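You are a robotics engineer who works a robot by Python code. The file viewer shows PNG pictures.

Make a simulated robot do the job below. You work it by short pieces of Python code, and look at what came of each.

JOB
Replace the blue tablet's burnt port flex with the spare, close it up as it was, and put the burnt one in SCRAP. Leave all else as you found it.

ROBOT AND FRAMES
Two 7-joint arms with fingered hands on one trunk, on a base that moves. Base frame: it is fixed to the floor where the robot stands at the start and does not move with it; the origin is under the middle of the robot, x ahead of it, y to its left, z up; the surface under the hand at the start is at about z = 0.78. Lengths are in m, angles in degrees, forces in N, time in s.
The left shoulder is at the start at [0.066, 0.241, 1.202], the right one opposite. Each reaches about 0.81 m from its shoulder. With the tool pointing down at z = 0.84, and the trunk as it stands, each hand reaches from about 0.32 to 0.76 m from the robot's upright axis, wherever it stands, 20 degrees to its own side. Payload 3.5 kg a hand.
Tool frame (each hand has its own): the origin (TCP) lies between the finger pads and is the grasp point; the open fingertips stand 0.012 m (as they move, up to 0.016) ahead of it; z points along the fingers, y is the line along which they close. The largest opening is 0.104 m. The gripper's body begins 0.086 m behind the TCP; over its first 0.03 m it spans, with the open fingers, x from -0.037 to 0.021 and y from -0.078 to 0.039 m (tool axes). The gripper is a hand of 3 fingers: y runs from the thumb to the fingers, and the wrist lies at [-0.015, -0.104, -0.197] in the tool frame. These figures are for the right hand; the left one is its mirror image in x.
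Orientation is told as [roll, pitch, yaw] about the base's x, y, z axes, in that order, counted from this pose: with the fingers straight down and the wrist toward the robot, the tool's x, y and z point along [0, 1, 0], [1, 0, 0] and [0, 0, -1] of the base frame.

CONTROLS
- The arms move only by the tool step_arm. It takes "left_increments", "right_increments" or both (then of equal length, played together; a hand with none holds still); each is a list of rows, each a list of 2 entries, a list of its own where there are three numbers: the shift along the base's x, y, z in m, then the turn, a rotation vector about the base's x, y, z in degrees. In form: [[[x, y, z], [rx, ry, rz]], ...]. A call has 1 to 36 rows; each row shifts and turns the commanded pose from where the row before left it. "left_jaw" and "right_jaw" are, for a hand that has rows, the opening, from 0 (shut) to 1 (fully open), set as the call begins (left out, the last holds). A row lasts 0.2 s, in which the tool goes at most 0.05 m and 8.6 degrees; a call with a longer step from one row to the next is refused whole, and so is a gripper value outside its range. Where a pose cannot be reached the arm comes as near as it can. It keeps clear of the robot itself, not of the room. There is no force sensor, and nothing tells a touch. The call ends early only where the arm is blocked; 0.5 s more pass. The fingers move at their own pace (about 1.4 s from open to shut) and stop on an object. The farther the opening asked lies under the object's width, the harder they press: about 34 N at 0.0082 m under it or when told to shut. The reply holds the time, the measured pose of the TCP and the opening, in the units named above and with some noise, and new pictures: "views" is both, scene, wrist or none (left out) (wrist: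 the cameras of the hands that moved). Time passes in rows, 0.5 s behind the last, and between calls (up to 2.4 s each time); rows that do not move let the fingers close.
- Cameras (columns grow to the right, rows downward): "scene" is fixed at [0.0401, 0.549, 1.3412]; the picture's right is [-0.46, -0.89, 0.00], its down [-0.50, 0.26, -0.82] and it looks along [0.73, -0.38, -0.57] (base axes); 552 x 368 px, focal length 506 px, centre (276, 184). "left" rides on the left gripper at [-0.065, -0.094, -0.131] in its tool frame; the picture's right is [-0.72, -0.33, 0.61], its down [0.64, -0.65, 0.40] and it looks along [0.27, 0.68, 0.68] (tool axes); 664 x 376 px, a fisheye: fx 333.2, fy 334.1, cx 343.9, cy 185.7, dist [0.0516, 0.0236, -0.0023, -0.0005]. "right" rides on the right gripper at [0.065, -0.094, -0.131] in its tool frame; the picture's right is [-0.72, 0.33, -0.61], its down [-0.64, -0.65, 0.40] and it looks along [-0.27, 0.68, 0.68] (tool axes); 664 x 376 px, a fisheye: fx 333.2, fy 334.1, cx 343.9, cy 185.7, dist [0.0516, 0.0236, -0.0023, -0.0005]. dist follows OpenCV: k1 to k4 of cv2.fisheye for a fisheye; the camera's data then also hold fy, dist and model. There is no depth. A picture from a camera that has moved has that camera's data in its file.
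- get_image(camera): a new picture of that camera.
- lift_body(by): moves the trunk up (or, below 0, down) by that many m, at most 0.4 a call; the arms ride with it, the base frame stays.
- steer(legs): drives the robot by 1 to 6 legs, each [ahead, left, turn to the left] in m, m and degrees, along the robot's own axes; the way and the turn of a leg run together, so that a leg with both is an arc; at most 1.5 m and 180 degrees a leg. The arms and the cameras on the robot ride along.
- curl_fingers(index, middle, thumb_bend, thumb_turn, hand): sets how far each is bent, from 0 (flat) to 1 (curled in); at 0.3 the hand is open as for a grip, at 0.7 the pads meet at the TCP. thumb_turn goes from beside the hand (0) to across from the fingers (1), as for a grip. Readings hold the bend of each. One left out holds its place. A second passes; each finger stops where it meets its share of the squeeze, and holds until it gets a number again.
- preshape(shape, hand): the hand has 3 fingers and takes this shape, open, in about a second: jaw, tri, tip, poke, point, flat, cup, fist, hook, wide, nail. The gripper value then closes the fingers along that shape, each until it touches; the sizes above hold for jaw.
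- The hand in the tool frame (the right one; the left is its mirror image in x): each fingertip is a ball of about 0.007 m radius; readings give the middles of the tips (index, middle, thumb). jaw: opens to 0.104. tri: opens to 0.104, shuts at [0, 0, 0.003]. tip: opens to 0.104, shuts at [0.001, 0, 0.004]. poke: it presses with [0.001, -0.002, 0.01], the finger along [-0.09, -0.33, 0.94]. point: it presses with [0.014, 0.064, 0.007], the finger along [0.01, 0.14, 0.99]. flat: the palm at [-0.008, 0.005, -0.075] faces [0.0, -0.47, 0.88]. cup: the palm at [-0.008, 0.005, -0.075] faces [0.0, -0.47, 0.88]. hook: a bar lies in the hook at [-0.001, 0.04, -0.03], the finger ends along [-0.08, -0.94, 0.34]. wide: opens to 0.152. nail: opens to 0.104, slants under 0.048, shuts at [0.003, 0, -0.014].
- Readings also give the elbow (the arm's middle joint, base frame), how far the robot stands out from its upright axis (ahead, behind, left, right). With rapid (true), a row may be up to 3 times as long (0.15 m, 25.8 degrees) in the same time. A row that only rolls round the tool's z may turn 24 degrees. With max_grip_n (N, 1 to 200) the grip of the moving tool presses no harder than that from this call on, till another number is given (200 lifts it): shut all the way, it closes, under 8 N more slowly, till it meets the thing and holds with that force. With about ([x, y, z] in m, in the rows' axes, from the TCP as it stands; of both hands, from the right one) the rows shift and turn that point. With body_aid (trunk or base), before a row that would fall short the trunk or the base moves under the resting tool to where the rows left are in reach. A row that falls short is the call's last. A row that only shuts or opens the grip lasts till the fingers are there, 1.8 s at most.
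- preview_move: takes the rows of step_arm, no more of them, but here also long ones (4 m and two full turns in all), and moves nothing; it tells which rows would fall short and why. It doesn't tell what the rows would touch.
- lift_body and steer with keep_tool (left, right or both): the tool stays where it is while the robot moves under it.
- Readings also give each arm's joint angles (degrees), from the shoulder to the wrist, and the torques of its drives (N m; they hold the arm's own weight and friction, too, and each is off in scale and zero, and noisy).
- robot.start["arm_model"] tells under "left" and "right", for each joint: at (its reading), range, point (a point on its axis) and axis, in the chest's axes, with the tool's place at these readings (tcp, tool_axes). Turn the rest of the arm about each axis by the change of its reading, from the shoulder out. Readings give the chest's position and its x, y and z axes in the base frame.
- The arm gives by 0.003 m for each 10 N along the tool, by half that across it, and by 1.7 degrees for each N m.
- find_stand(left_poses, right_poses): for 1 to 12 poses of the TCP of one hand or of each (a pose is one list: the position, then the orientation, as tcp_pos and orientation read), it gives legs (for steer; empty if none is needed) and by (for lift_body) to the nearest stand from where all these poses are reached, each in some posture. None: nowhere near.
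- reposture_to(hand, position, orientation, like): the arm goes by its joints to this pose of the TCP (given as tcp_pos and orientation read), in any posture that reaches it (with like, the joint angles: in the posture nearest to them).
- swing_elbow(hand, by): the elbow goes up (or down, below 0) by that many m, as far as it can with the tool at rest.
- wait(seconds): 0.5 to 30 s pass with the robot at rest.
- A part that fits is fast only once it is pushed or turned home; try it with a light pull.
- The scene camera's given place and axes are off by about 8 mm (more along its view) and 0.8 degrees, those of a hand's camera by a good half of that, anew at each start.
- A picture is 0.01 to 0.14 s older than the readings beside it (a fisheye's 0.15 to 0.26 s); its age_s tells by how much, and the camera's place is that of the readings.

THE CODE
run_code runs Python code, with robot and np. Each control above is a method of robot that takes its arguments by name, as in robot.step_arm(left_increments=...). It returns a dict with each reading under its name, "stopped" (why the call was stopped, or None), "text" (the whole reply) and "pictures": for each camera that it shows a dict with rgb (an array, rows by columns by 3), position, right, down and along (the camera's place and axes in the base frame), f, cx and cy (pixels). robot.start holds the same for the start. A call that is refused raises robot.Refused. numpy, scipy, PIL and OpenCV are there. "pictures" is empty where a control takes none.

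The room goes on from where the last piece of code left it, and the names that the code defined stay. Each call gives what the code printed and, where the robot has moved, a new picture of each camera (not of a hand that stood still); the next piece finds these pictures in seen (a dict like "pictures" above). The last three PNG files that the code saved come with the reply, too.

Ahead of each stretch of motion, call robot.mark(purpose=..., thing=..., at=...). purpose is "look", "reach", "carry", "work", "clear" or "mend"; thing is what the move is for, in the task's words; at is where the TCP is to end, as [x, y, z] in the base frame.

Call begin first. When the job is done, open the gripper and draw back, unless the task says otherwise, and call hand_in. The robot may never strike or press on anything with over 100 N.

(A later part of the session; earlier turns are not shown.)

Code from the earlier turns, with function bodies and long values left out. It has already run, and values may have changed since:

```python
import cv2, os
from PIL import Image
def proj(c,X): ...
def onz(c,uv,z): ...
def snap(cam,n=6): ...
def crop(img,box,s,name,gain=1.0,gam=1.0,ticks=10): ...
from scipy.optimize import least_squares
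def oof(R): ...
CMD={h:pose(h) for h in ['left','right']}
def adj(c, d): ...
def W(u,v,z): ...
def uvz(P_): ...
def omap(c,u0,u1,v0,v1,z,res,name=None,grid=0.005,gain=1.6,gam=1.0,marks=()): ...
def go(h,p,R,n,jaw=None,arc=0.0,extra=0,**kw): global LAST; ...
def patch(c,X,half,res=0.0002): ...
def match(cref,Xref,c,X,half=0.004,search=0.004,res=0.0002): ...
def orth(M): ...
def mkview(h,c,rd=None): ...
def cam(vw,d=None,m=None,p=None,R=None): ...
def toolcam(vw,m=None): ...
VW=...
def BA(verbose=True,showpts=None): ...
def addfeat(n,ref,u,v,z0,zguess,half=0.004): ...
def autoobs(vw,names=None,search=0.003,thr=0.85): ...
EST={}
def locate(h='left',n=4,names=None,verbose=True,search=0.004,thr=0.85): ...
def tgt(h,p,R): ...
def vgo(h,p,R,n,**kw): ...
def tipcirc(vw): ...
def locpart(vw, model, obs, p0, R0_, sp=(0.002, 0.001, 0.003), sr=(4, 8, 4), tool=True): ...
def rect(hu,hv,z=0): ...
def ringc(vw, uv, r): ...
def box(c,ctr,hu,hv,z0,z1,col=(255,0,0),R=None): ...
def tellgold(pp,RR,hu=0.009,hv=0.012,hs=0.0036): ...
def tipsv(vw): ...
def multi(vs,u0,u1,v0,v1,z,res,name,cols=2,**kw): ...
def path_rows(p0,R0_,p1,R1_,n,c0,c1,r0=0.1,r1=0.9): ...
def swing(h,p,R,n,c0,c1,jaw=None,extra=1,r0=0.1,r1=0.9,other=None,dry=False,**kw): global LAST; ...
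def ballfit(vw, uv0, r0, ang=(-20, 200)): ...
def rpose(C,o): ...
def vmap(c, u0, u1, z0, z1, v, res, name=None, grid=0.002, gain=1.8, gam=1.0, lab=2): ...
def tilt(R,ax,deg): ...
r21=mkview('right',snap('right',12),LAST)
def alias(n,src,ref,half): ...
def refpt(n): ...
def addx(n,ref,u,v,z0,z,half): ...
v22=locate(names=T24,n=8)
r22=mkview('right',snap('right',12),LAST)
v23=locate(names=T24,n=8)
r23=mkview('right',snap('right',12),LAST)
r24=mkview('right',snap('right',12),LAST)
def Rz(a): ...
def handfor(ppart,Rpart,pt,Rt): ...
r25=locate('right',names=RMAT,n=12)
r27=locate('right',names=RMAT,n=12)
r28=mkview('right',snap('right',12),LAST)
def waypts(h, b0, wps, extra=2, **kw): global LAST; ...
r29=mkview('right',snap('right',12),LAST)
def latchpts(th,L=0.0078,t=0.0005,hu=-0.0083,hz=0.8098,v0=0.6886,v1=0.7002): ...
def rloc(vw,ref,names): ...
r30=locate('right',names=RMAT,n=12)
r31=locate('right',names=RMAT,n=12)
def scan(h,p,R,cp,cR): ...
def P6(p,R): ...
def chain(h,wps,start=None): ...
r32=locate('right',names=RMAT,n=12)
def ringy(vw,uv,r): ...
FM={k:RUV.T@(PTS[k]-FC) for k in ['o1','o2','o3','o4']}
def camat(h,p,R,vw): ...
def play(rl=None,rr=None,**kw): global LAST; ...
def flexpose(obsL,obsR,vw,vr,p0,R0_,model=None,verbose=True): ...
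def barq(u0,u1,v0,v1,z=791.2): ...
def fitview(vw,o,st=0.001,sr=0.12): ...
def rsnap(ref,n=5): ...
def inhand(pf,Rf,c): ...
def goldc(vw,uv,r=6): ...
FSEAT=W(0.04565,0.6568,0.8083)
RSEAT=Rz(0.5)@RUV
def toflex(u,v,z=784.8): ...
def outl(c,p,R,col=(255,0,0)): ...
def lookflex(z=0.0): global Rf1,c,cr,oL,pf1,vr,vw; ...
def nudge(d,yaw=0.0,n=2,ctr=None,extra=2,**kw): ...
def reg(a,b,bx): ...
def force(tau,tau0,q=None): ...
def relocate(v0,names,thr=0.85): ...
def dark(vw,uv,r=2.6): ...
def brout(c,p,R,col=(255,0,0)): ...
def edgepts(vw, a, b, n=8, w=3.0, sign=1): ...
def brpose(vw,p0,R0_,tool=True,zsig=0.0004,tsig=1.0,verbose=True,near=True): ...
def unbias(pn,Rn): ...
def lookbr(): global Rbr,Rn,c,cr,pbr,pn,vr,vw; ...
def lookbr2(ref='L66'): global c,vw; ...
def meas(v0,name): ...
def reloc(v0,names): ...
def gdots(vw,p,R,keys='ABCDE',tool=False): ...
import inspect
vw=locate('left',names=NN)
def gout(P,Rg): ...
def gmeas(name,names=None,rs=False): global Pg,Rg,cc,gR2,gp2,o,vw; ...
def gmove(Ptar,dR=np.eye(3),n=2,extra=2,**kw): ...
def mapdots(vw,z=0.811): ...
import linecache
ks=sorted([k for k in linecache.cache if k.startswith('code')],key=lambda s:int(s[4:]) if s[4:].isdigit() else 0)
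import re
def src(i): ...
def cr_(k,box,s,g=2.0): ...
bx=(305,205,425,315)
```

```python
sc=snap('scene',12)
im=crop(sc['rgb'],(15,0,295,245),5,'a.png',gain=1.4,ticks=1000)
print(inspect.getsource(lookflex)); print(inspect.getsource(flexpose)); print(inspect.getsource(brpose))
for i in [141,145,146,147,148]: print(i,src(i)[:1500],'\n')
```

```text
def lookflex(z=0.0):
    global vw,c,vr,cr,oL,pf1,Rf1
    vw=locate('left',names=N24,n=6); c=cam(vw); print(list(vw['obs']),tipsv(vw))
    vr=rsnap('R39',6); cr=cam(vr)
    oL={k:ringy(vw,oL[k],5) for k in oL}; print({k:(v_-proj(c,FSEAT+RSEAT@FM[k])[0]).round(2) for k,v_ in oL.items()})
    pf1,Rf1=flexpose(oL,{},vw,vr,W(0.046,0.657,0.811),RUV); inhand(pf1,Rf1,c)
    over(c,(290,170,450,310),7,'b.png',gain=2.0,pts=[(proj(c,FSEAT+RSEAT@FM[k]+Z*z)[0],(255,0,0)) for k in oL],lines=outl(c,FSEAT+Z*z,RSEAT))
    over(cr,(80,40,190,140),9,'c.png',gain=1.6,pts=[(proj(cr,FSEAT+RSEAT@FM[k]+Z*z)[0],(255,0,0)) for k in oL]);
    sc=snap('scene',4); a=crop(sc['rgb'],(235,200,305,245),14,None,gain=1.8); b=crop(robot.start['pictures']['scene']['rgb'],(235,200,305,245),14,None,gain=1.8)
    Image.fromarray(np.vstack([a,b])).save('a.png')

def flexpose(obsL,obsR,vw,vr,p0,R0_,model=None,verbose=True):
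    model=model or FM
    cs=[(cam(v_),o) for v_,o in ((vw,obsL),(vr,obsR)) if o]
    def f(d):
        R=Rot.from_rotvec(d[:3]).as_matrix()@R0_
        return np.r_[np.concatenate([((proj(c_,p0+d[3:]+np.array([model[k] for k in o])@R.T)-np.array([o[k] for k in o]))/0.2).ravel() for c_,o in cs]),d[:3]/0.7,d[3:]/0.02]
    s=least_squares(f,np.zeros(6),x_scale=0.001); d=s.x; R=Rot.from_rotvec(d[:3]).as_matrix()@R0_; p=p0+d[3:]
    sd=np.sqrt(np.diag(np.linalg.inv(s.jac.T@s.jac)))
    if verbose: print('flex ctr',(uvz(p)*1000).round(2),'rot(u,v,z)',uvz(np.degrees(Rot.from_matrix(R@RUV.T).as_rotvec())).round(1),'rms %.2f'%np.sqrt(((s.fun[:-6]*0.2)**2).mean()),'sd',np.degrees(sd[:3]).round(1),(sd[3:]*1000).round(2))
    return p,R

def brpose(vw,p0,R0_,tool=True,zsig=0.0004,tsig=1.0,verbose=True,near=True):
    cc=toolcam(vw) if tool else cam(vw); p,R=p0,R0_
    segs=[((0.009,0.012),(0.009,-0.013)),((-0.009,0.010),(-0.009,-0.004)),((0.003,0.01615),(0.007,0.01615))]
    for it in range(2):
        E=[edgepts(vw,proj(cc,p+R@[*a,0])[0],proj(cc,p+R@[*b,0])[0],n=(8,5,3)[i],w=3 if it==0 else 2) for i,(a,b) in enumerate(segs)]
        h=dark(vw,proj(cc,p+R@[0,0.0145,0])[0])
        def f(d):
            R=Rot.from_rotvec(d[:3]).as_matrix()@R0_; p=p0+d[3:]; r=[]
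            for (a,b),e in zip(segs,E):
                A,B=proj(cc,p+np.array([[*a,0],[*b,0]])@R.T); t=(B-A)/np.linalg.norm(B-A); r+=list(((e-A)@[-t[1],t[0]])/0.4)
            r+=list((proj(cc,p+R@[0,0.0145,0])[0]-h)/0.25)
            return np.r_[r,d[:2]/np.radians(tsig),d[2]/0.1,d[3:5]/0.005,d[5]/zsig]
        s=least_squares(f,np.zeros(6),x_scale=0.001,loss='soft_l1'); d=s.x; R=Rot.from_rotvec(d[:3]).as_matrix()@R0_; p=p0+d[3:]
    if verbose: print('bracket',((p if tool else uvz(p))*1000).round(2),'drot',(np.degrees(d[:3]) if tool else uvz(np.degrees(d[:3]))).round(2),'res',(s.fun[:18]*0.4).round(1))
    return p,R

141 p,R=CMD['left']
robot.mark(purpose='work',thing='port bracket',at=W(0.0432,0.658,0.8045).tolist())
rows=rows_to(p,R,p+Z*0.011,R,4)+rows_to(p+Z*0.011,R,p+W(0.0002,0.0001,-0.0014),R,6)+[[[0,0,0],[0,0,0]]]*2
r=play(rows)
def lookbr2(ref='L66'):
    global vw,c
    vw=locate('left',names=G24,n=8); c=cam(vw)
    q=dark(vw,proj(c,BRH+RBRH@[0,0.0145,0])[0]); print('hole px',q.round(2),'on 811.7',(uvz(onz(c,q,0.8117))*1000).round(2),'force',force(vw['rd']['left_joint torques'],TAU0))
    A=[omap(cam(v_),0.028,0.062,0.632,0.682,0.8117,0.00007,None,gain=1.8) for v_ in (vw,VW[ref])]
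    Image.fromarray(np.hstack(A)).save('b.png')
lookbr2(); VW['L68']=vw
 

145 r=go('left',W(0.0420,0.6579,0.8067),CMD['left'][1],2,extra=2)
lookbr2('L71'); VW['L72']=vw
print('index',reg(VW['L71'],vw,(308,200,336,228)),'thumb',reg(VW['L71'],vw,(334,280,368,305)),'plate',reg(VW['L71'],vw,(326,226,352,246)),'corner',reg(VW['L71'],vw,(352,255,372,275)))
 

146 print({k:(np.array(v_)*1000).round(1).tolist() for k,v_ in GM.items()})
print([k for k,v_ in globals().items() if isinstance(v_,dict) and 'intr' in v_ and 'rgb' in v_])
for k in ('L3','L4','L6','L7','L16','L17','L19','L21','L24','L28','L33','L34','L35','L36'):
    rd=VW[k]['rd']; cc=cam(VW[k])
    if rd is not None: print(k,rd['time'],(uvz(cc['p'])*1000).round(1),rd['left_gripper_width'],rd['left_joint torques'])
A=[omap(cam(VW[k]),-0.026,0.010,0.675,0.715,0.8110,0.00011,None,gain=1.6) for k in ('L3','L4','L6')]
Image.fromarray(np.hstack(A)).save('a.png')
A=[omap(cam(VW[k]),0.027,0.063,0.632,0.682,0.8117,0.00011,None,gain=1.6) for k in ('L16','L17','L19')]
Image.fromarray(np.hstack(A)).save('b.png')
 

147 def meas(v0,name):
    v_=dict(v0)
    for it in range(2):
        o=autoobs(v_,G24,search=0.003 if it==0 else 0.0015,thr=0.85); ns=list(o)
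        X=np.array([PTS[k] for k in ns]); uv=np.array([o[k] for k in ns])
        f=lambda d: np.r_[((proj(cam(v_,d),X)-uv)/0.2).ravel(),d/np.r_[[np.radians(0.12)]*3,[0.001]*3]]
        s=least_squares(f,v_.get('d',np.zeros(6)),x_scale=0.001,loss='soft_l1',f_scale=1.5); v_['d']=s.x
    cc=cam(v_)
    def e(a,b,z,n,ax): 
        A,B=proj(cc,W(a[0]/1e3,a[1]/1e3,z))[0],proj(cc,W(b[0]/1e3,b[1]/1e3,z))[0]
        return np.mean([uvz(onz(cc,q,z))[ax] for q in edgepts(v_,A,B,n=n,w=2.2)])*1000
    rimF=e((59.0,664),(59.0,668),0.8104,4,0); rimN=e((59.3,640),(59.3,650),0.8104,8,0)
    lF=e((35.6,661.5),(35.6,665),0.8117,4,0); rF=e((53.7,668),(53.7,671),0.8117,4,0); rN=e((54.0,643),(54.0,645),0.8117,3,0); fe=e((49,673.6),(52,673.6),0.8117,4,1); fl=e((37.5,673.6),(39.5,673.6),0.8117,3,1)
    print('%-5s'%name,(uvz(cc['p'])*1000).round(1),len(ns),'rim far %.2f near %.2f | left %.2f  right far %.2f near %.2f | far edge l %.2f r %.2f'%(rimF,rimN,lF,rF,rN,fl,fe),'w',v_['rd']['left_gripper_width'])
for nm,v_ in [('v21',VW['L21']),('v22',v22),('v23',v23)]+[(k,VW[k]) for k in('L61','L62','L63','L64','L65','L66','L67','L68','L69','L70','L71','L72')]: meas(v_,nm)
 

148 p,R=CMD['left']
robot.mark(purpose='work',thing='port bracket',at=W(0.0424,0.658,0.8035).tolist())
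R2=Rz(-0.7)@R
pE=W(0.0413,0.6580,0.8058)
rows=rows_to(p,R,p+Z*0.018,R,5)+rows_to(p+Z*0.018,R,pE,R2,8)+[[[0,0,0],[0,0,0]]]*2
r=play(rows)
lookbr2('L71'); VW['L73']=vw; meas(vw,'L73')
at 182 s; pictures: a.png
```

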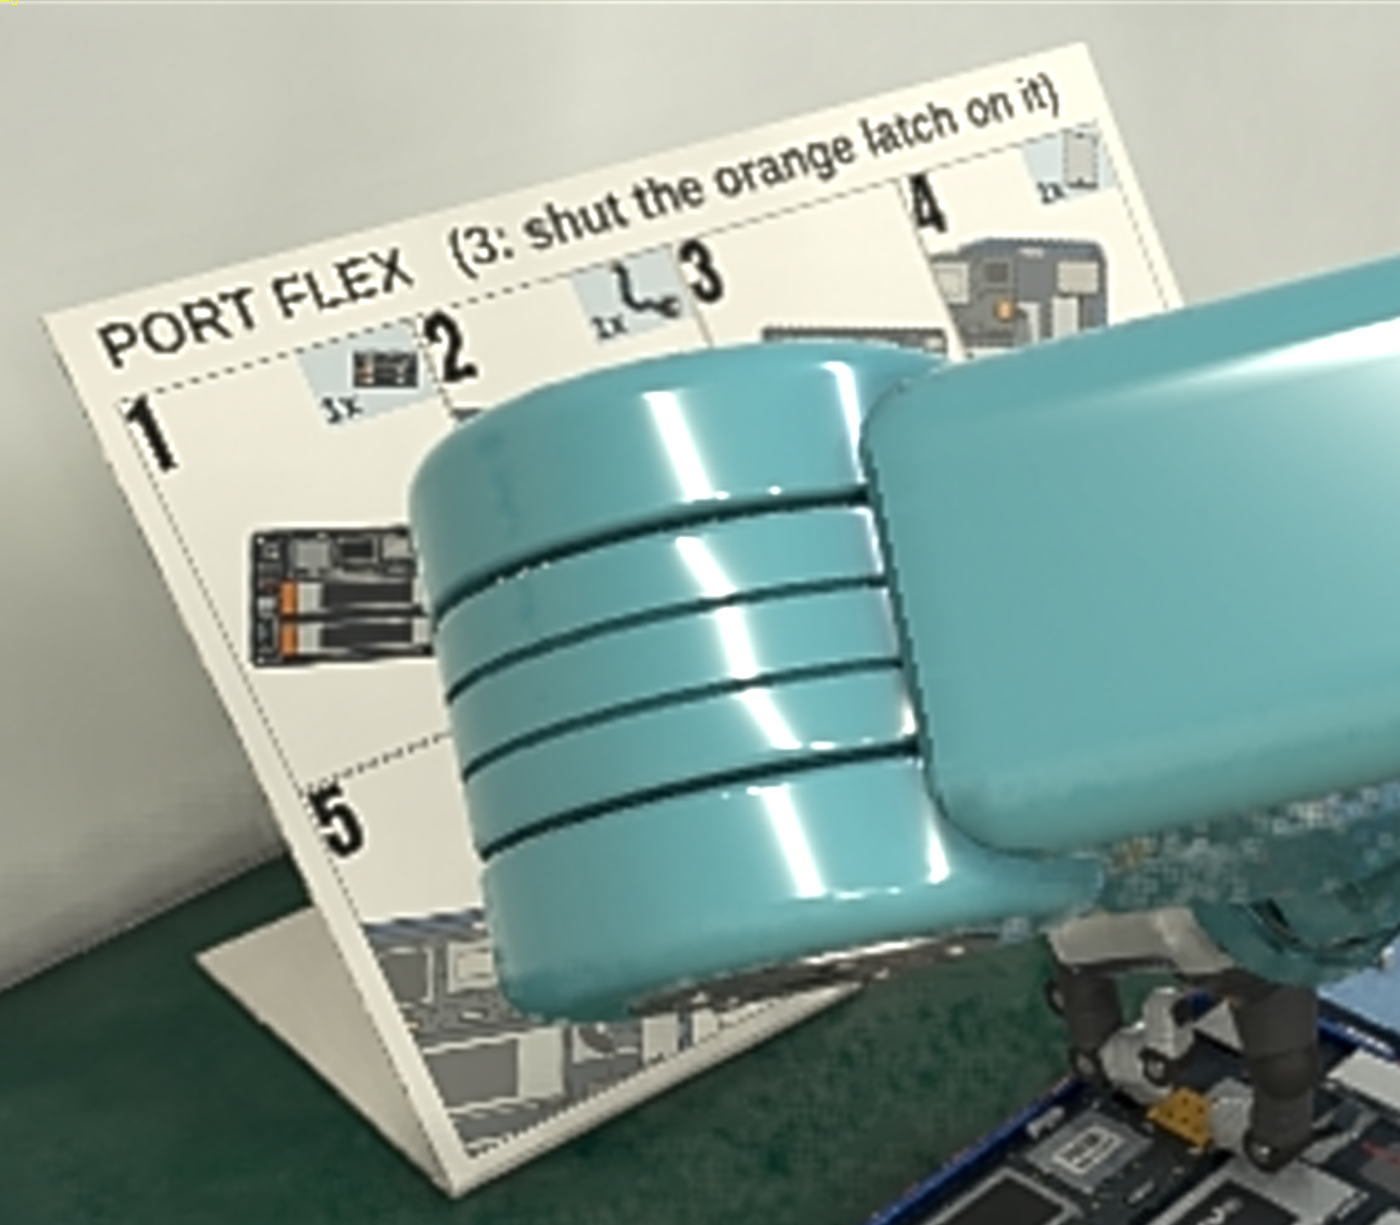

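```python
im=crop(robot.start['pictures']['scene']['rgb'],(15,0,295,245),5,'a.png',gain=1.4,ticks=1000)
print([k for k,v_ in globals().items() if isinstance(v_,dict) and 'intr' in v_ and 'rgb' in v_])
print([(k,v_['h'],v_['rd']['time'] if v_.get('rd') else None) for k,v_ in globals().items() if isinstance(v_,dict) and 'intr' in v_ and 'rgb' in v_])
print([(k,v_['rd']['time'] if v_.get('rd') else None) for k,v_ in VW.items() if v_['h']=='right'])
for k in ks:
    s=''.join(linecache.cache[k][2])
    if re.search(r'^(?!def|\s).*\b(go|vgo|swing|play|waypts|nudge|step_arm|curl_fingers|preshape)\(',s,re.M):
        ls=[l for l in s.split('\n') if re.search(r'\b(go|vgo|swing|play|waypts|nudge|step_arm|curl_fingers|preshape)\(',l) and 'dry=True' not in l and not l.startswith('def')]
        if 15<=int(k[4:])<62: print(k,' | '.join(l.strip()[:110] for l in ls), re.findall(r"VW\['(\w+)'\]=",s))
```

```text
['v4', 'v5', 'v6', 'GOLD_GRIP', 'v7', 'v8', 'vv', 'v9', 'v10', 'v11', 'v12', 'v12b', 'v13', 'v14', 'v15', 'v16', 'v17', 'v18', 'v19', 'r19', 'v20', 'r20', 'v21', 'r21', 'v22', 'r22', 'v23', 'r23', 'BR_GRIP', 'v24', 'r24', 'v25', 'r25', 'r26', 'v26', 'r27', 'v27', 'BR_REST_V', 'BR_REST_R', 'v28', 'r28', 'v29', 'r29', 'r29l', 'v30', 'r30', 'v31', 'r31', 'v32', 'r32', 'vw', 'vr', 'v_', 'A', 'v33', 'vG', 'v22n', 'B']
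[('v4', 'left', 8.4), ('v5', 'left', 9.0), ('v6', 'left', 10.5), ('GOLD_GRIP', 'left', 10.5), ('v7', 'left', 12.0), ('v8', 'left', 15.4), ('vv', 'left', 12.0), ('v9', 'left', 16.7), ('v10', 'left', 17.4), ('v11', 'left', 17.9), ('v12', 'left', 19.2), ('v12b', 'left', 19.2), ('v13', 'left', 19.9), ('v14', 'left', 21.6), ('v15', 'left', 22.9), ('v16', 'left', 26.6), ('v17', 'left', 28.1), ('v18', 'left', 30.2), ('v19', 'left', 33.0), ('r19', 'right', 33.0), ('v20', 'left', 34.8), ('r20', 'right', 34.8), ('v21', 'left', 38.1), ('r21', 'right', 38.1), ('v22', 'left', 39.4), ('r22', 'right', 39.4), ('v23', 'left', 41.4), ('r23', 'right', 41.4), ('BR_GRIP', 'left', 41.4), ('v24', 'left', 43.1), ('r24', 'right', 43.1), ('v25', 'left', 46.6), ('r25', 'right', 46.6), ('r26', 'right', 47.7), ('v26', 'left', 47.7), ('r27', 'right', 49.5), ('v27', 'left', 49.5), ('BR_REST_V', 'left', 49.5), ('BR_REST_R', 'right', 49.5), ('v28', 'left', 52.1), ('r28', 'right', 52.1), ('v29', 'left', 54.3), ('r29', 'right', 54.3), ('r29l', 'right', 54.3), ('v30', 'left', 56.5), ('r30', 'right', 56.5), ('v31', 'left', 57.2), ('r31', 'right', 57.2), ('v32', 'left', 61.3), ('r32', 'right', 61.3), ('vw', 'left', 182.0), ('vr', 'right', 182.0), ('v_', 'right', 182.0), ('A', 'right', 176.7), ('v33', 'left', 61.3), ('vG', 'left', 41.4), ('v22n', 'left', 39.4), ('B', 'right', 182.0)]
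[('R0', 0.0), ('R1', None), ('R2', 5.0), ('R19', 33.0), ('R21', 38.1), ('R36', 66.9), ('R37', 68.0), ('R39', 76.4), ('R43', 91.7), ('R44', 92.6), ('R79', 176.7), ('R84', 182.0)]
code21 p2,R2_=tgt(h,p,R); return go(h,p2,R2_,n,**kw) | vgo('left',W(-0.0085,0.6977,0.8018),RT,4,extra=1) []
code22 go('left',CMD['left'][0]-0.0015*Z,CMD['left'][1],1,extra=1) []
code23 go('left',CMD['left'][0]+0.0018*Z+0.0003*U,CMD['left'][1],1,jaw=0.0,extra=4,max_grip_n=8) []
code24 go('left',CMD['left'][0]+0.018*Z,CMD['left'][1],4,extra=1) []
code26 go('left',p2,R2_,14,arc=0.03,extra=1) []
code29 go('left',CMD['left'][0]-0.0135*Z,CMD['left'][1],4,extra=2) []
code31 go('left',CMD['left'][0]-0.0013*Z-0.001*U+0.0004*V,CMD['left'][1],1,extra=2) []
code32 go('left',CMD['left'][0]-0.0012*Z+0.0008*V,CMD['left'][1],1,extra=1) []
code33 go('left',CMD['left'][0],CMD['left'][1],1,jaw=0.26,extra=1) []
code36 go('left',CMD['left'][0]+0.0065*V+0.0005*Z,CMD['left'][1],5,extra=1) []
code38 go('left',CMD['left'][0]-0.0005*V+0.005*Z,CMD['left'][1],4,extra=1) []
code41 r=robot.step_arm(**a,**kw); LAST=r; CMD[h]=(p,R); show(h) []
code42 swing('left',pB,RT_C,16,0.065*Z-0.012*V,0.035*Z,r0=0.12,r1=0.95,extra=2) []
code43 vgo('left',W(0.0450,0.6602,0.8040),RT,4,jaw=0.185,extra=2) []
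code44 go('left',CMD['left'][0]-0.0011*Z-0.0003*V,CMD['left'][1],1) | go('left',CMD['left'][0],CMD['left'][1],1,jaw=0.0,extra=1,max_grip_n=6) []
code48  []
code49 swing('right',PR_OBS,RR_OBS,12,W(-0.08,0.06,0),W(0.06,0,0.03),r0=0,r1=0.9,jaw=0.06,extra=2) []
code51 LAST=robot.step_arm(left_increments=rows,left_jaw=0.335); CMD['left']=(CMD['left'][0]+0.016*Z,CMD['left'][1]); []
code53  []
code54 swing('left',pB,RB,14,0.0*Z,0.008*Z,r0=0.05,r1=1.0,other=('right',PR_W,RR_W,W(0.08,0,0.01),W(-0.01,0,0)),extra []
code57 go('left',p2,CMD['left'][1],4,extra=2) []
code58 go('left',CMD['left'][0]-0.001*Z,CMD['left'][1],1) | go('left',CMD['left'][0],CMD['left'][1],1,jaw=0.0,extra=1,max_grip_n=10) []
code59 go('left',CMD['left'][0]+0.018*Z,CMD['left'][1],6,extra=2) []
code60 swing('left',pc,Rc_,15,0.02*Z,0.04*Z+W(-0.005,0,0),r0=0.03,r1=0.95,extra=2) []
at 182 s; pictures: a.png
```

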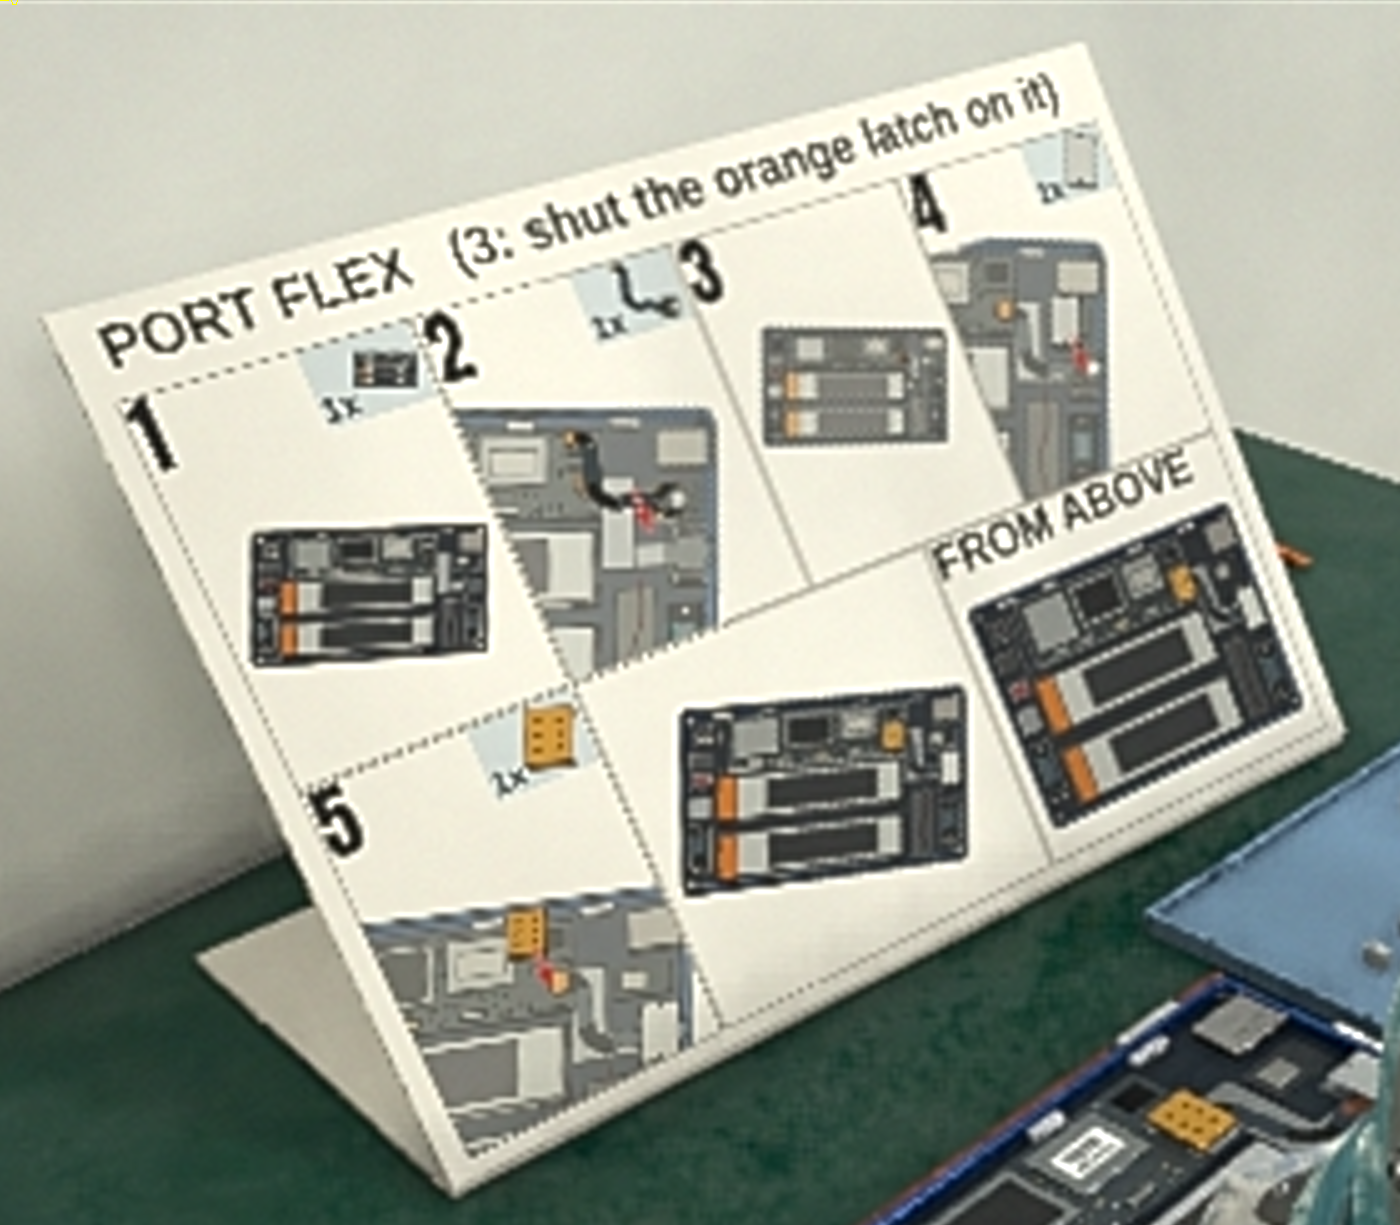

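```python
for nm,v_ in [('v21',VW['L21']),('v22',v22),('v23',v23)]+[(k,VW[k]) for k in('L61','L62','L63','L64','L65','L66','L67','L68','L69','L70','L71','L72','L73','L74','L75')]: meas(v_,nm)
Image.fromarray(np.vstack([np.hstack([crop(x['rgb'],(0,0,260,200),3,None,gain=1.5,ticks=20) for x in (r22,r23)]),np.hstack([crop(x['rgb'],(0,0,260,200),3,None,gain=1.5,ticks=20) for x in (r24,r25)])])).save('a.png')
```

```text
v21   [ 43.1 658.  812.7] 7 rim far 59.24 near 58.43 | left 35.41  right far 53.56 near 53.88 | far edge l 673.62 r 673.63 w 0.035
v22   [ 42.6 658.4 803. ] 7 rim far 58.82 near 58.42 | left 35.40  right far 53.63 near 53.78 | far edge l 673.52 r 673.71 w 0.0348
v23   [ 42.8 658.4 803.1] 8 rim far 59.34 near 58.40 | left 35.53  right far 53.88 near 53.88 | far edge l 673.48 r 673.54 w 0.0261
L61   [ 44.3 658.4 803.8] 7 rim far 59.24 near 59.22 | left 35.33  right far 53.74 near 54.26 | far edge l 674.55 r 674.43 w 0.0263
L62   [ 44.4 657.9 802.2] 7 rim far 59.38 near 59.16 | left 36.08  right far 54.35 near 54.52 | far edge l 673.38 r 673.41 w 0.0271
L63   [ 43.6 657.4 804.1] 7 rim far 59.46 near 58.66 | left 34.82  right far 53.01 near 53.38 | far edge l 673.66 r 674.04 w 0.0261
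L64   [ 43.2 657.8 803.1] 7 rim far 59.26 near 58.70 | left 35.74  right far 53.98 near 53.99 | far edge l 673.29 r 673.29 w 0.0365
L65   [ 44.4 658.5 803.4] 7 rim far 59.31 near 58.76 | left 35.92  right far 54.46 near 54.25 | far edge l 672.70 r 672.89 w 0.0118
L66   [ 43.2 658.  803.7] 7 rim far 58.98 near 58.49 | left 35.73  right far 53.91 near 53.98 | far edge l 673.38 r 673.31 w 0.026
L67   [ 43.  657.8 805. ] 7 rim far 59.43 near 58.52 | left 34.99  right far 53.24 near 53.81 | far edge l 674.22 r 674.52 w 0.026
L68   [ 43.4 658.2 804.2] 7 rim far 59.27 near 58.64 | left 35.98  right far 53.24 near 53.80 | far edge l 673.84 r 674.88 w 0.0261
L69   [ 42.5 657.9 804.1] 7 rim far 59.08 near 58.54 | left 35.42  right far 53.23 near 53.12 | far edge l 673.77 r 674.34 w 0.0261
L70   [ 42.8 657.9 802.9] 7 rim far 59.04 near 58.60 | left 35.75  right far 54.15 near 53.77 | far edge l 673.37 r 673.27 w 0.0267
L71   [ 42.7 658.2 803.5] 7 rim far 58.82 near 58.58 | left 35.65  right far 53.95 near 53.72 | far edge l 673.49 r 673.26 w 0.0259
L72   [ 42.6 658.  804.6] 7 rim far 58.85 near 58.46 | left 35.10  right far 53.34 near 53.88 | far edge l 674.25 r 674.41 w 0.0259
L73   [ 42.1 657.8 804.3] 7 rim far 58.62 near 58.45 | left 34.87  right far 53.07 near 53.47 | far edge l 673.88 r 674.15 w 0.0259
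L74   [ 42.4 657.9 801.8] 7 rim far 59.34 near 58.59 | left 35.75  right far 53.96 near 54.09 | far edge l 673.43 r 673.26 w 0.0283
L75   [ 42.3 658.1 802.5] 7 rim far 59.12 near 58.62 | left 35.54  right far 53.67 near 53.98 | far edge l 673.31 r 673.33 w 0.0356
at 182 s; pictures: a.png
```

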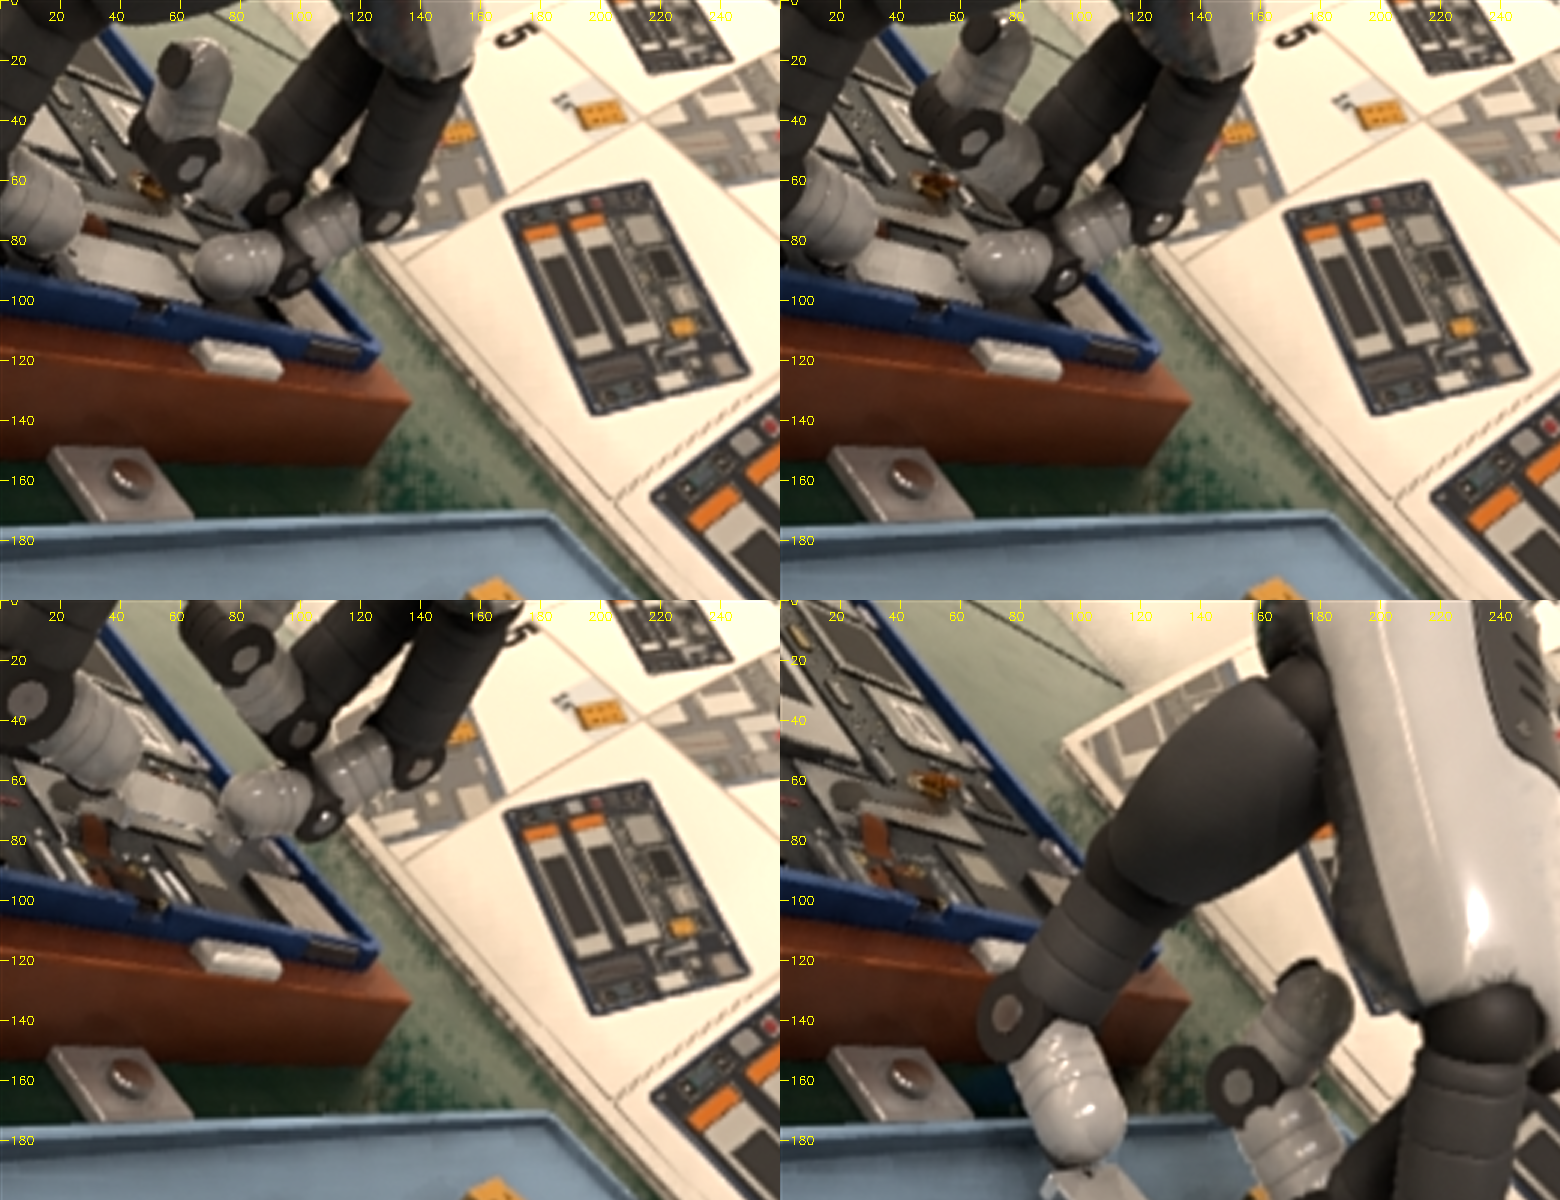

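```python
def ecc(a,b,bx):
    x0,y0,x1,y1=bx; A=np.log(np.asarray(a['rgb'],np.float32)+8); B=np.log(np.asarray(b['rgb'],np.float32)+8)
    A=cv2.GaussianBlur(A,(0,0),0.8); B=cv2.GaussianBlur(B,(0,0),0.8)
    yy,xx=np.mgrid[y0:y1,x0:x1].astype(np.float32); T=A[y0:y1,x0:x1]
    from scipy.ndimage import map_coordinates
    def f(d):
        I=np.stack([map_coordinates(B[max(y0-6,0):y1+6,max(x0-6,0):x1+6,k],[yy+d[1]-max(y0-6,0),xx+d[0]-max(x0-6,0)],order=3,mode='nearest') for k in range(3)],-1)
        return ((I-I.mean((0,1)))*d[2]-(T-T.mean((0,1)))).ravel()
    s=least_squares(f,[0,0,1.0],diff_step=None,x_scale=1,loss='soft_l1',f_scale=0.1,jac=lambda d:np.stack([(f(d+e*0.02)-f(d-e*0.02))/0.04 for e in np.eye(3)],1))
    return s.x[:2].round(2)
for nm,b in dict(r21=r21,r23=r23,r24=r24,r27=r27,r28=r28,r29=r29,r30=r30,r31=r31,r32=r32,R36=VW['R36'],R37=VW['R37']).items():
    print(nm,'tab corner',ecc(r22,b,(98,108,130,122)),'notch',ecc(r22,b,(36,100,62,111)),'jig corner',ecc(r22,b,(115,126,142,150)),'clamp',ecc(r22,b,(62,115,96,130)),'bolt',ecc(r22,b,(25,148,60,170)))
print()
for nm in ['R43','R44','R79','R84']:
    b=VW[nm]; a=VW['R39']
    print(nm,'far corner',ecc(a,b,(160,118,184,134)),'near corner',ecc(a,b,(44,92,80,116)),'jig',ecc(a,b,(168,136,192,158)),'clamp',ecc(a,b,(76,116,108,130)),'bolt',ecc(a,b,(118,152,145,168)))
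```

```text
r21 tab corner [-0.64 -1.08] notch [-0.81 -1.23] jig corner [-0.79 -0.92] clamp [-0.82 -1.2 ] bolt [-0.84 -1.04]
r23 tab corner [-0.13  0.13] notch [-0.27  0.07] jig corner [0.01 0.13] clamp [0.02 0.09] bolt [0.07 0.04]
r24 tab corner [-0.09  0.12] notch [-0.74 -0.16] jig corner [-0.  0.] clamp [-0.07  0.06] bolt [-0.13  0.02]
r27 tab corner [-25.67  -5.21] notch [-0.55 -0.43] jig corner [ 0.06 -0.13] clamp [-2.97 -1.19] bolt [-0.28 -0.04]
r28 tab corner [0.03 0.25] notch [-0.69 -0.18] jig corner [-0.11  0.12] clamp [-0.22 -0.29] bolt [-0.06 -0.02]
r29 tab corner [0.02 0.2 ] notch [-0.84 -0.28] jig corner [-0.23  0.25] clamp [-0.32 -0.43] bolt [-0.05 -0.11]
r30 tab corner [0.17 0.26] notch [-0.44 -0.21] jig corner [0.06 0.04] clamp [-0.14 -0.27] bolt [ 0.07 -0.01]
r31 tab corner [0.05 0.23] notch [-0.48 -0.2 ] jig corner [-0.02  0.16] clamp [-0.18 -0.29] bolt [-0.04 -0.04]
r32 tab corner [-0.01  0.16] notch [-0.44 -0.17] jig corner [ 0.08 -0.05] clamp [-0.2  -0.26] bolt [-0.02 -0.03]
R36 tab corner [-0.03  0.07] notch [-0.25 -0.25] jig corner [ 0.02 -0.01] clamp [-0.24 -0.29] bolt [-0.08 -0.08]
R37 tab corner [-0.04  0.16] notch [ 0.03 -0.64] jig corner [ 0.03 -0.  ] clamp [-0.06 -0.11] bolt [-0.  0.]

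R43 far corner [0.13 0.13] near corner [0.11 0.11] jig [0.14 0.11] clamp [0.16 0.28] bolt [0.13 0.1 ]
R44 far corner [0.23 0.16] near corner [0.08 0.13] jig [-0.01  0.18] clamp [0.11 0.32] bolt [0.02 0.13]
R79 far corner [0.23 0.03] near corner [-0.1  -0.14] jig [-0.03 -0.11] clamp [-0.03  0.  ] bolt [-0.05 -0.11]
R84 far corner [ 0.76 -0.96] near corner [0.11 0.14] jig [-0.04  0.21] clamp [-0.05  0.32] bolt [0.09 0.22]
at 182 s; pictures: none, as the robot has not moved
```

```python
def ringsof(k):
    v_=VW[k]; c_=cam(v_); out={}
    for n in ['o1','o2','o3','o4']:
        q=proj(c_,FSEAT+RSEAT@FM[n])[0]; q=ringy(v_,q,5); q=ringy(v_,q,5); out[n]=q
    return out
for k in ['L33','L34','L35','L43','L44','L45','L46','L47','L48','L49','L50','L51','L52','L53','L54','L55','L56','L57','L58','L60']:
    try:
        oo=ringsof(k); c_=cam(VW[k])
        d={n:(uvz(onz(c_,q,(FSEAT+RSEAT@FM[n])[2])-(FSEAT+RSEAT@FM[n]))*1000)[:2] for n,q in oo.items()}
        print(k,(uvz(c_['p'])*1000).round(1),'mean',np.mean(list(d.values()),0).round(2),{n:x.round(1).tolist() for n,x in d.items()},'px',np.mean(list(oo.values()),0).round(2))
    except Exception as e: print(k,e)
print({n:(FM[n]*1000).round(1) for n in FM})
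```

```text
L33 [ 25.2 657.7 813. ] mean [-0.03  0.  ] {'o1': [-0.1, -0.1], 'o2': [0.1, 0.1], 'o3': [-0.0, 0.0], 'o4': [-0.1, 0.0]} px [383.99 239.11]
L34 [ 25.6 657.6 803.3] mean [ 0.05 -0.02] {'o1': [0.0, -0.1], 'o2': [0.0, 0.1], 'o3': [0.1, -0.1], 'o4': [-0.0, -0.0]} px [373.2  233.59]
L35 [ 24.8 658.8 801.7] mean [-0.01  0.01] {'o1': [-0.1, -0.1], 'o2': [-0.0, 0.1], 'o3': [0.2, 0.1], 'o4': [-0.1, -0.0]} px [373.2  233.43]
L43 [ 24.7 658.1 804.2] mean [-0.95  0.95] {'o1': [-0.9, 1.0], 'o2': [-0.7, 0.8], 'o3': [-1.1, 1.2], 'o4': [-1.1, 0.8]} px [375.58 235.46]
L44 [ 24.7 658.8 803.2] mean [-0.69  1.42] {'o1': [-0.8, 1.8], 'o2': [-0.5, 1.3], 'o3': [-0.8, 1.6], 'o4': [-0.6, 1.1]} px [375.1  234.83]
L45 [ 24.7 658.8 802.4] mean [-0.34  0.51] {'o1': [-0.3, 0.7], 'o2': [-0.4, 0.3], 'o3': [-0.4, 0.8], 'o4': [-0.3, 0.3]} px [375.33 235.18]
L46 [ 25.4 658.9 801.7] mean [0.46 0.04] {'o1': [0.3, -0.0], 'o2': [0.4, -0.0], 'o3': [0.6, 0.1], 'o4': [0.5, 0.0]} px [375.22 235.5 ]
L47 [ 25.6 659.  800.7] mean [0.53 0.15] {'o1': [0.6, 0.2], 'o2': [0.4, 0.1], 'o3': [0.7, 0.3], 'o4': [0.5, 0.0]} px [374.07 234.93]
L48 [ 25.1 659.2 802.8] mean [-0.15  0.26] {'o1': [-0.1, 0.1], 'o2': [-0.1, 0.2], 'o3': [-0.2, 0.5], 'o4': [-0.2, 0.3]} px [376.03 236.52]
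L49 [ 25.5 659.1 804.2] mean [-0.29  0.65] {'o1': [-0.3, 0.5], 'o2': [0.0, 0.2], 'o3': [-0.5, 1.2], 'o4': [-0.4, 0.7]} px [376.16 237.22]
L50 [ 25.  658.9 802.4] mean [-0.06  0.39] {'o1': [-0.0, 0.3], 'o2': [0.0, 0.4], 'o3': [-0.2, 0.5], 'o4': [-0.1, 0.4]} px [375.58 235.48]
L51 [ 25.3 659.1 800.6] mean [0.07 0.42] {'o1': [0.1, 0.4], 'o2': [0.1, 0.4], 'o3': [0.1, 0.5], 'o4': [0.0, 0.3]} px [373.7 234.8]
L52 [ 25.5 659.  799.7] mean [0.09 0.45] {'o1': [0.0, 0.4], 'o2': [0.2, 0.4], 'o3': [0.1, 0.5], 'o4': [0.1, 0.5]} px [372.46 234.19]
L53 [ 25.6 658.7 803.8] mean [-0.36  0.44] {'o1': [-0.3, 0.0], 'o2': [-0.2, 0.1], 'o3': [-0.5, 1.0], 'o4': [-0.5, 0.7]} px [375.42 236.93]
L54 [ 25.3 658.5 800.9] mean [-0.03  0.11] {'o1': [0.0, 0.0], 'o2': [-0.0, 0.2], 'o3': [-0.1, 0.2], 'o4': [-0.1, 0.0]} px [373.55 234.65]
L55 [-22.6 678.8 805.1] mean [-0.2   0.02] {'o1': [-0.2, -0.0], 'o2': [-0.3, -0.0], 'o3': [-0.1, 0.1], 'o4': [-0.1, 0.0]} px [476.41 208.85]
L56 [ -7.2 679.2 803.9] mean [-0.07  0.07] {'o1': [0.1, 0.1], 'o2': [-0.2, 0.0], 'o3': [-0.0, 0.2], 'o4': [-0.1, -0.0]} px [448.9  228.99]
L57 [ -6.9 679.3 802.4] mean [-0.12  0.02] {'o1': [-0.1, -0.0], 'o2': [-0.2, -0.0], 'o3': [-0.0, 0.1], 'o4': [-0.1, -0.0]} px [447.16 228.68]
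L58 [ -7.  678.5 818.6] mean [-0.05  0.23] {'o1': [-0.1, 0.2], 'o2': [-0.0, 0.2], 'o3': [-0.0, 0.3], 'o4': [-0.0, 0.2]} px [457.79 237.25]
code85:6: RuntimeWarning: invalid value encountered in scalar divide
  u,v=(w*xx).sum()/w.sum(),(w*yy).sum()/w.sum()
L60 cannot convert float NaN to integer
{'o1': array([5.6, 8.4, 0. ]), 'o2': array([ 5.6, -8.3, -0. ]), 'o3': array([-5.7,  7.8, -0. ]), 'o4': array([-5.6, -7.9,  0. ]), 'hump': array([-18. ,   0.1,   3.2]), 'tongue': array([-48.8,  37.5,  -0.5])}
at 182 s; pictures: none, as the robot has not moved
```

```python
robot.mark(purpose='clear',thing='gold connector cover',at=W(-0.011,0.695,0.8035).tolist())
waypts('left',(0,0,807.9),[(0,0,806.3),(0,0,804.9)],extra=1)
go('left',*CMD['left'],1,jaw=0.225,extra=1)
gmeas('L85'); print(mapdots(vw))
b=rsnap('R39',6); a=VW['R39']
print('far corner',ecc(a,b,(160,118,184,134)),'near corner',ecc(a,b,(44,92,80,116)),'jig',ecc(a,b,(168,136,192,158)))
```

```text
t 182.7 stop None left uvz [-11.4 696.  804.5] cmd [-11.4 695.4 804.9] [-1.8, -0.4, 24.6] w 0.0169
   tips [[-2.6, 16.3, -13.2], [-1.9, -17.6, -14.8]] bend [0.72, 1.0, 0.5, 1.0] tau [4.58, 3.19, 5.29, 1.24, -0.4, 0.0, 0.06]
t 184.6 stop None left uvz [-11.4 695.6 804.2] cmd [-11.4 695.4 804.9] [-1.8, -0.4, 24.6] w 0.024
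   tips [[-2.6, 19.2, -12.7], [-2.0, -21.0, -15.1]] bend [0.71, 1.0, 0.5, 1.0] tau [3.78, 3.85, 3.72, 2.09, 0.04, 0.08, 0.01]
left vis uvz [-10.89 695.39 803.04] [-1.83 -0.43 25.09] vis-cmd [ 0.54  0.03 -1.82] n 3 rms 0.16
{'gA': [346.0, 239.7], 'gB': [349.5, 248.7], 'gC': [353.5, 258.2], 'gD': [334.4, 248.6], 'gE': [337.9, 257.4]}
part p [-2.08 -1.32 -8.4 ] rot [ 0.8 -0.1 -0.3] rms 0.19 sd [0.9 1.1 0.5] [0.2 0.3 0.4]
cover [ -9.05 694.05 811.49] [-0.7  0.1  0.2] F [-0.5  1.1  3.2]
[ -8.5  695.59 811.  ]
far corner [0.36 0.23] near corner [0.4  0.22] jig [0.08 0.1 ]
at 185 s; pictures: scene, left, a.png
```

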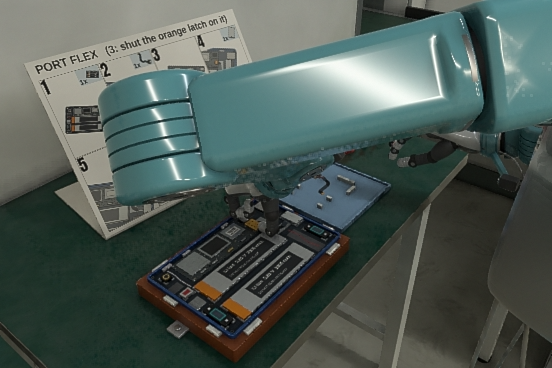

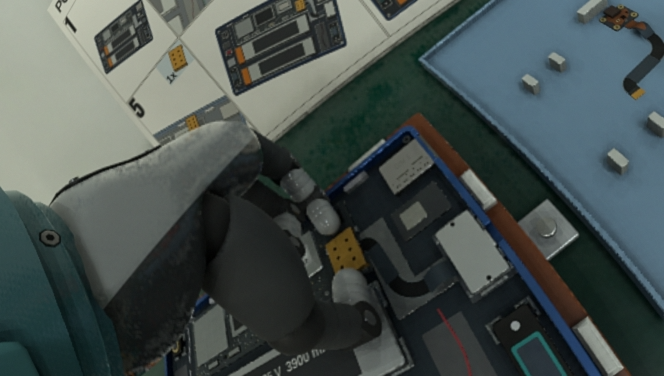

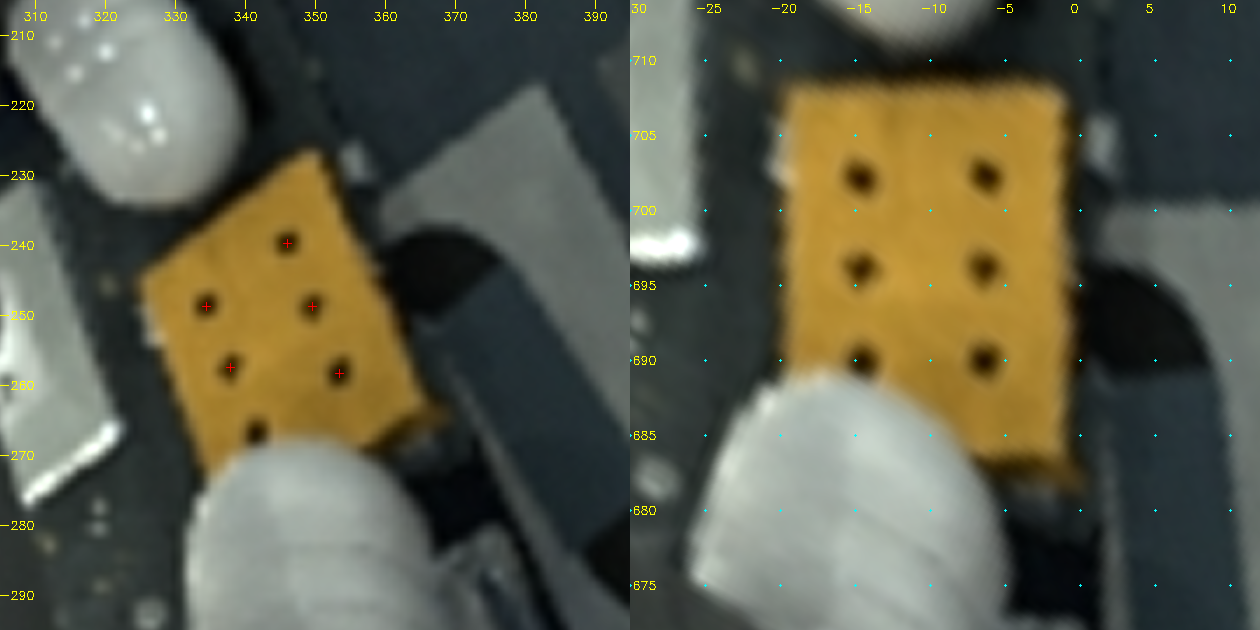

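```python
ims=[omap(cam(VW[k]),-0.005,0.060,0.622,0.702,0.8085,0.00012,None,gain=2.4) for k in ['L85','L58','L54']]
Image.fromarray(np.hstack(ims)).save('a.png')
print(oof(cam(VW['L54'])['R']),oof(cam(VW['L35'])['R']),oof(EST['left'][1]))
```

```text
[-1.9146  0.2259 26.1598] [ 0.6583 -1.1476 24.1125] [-1.8304 -0.4256 25.0851]
at 185 s; pictures: a.png
```

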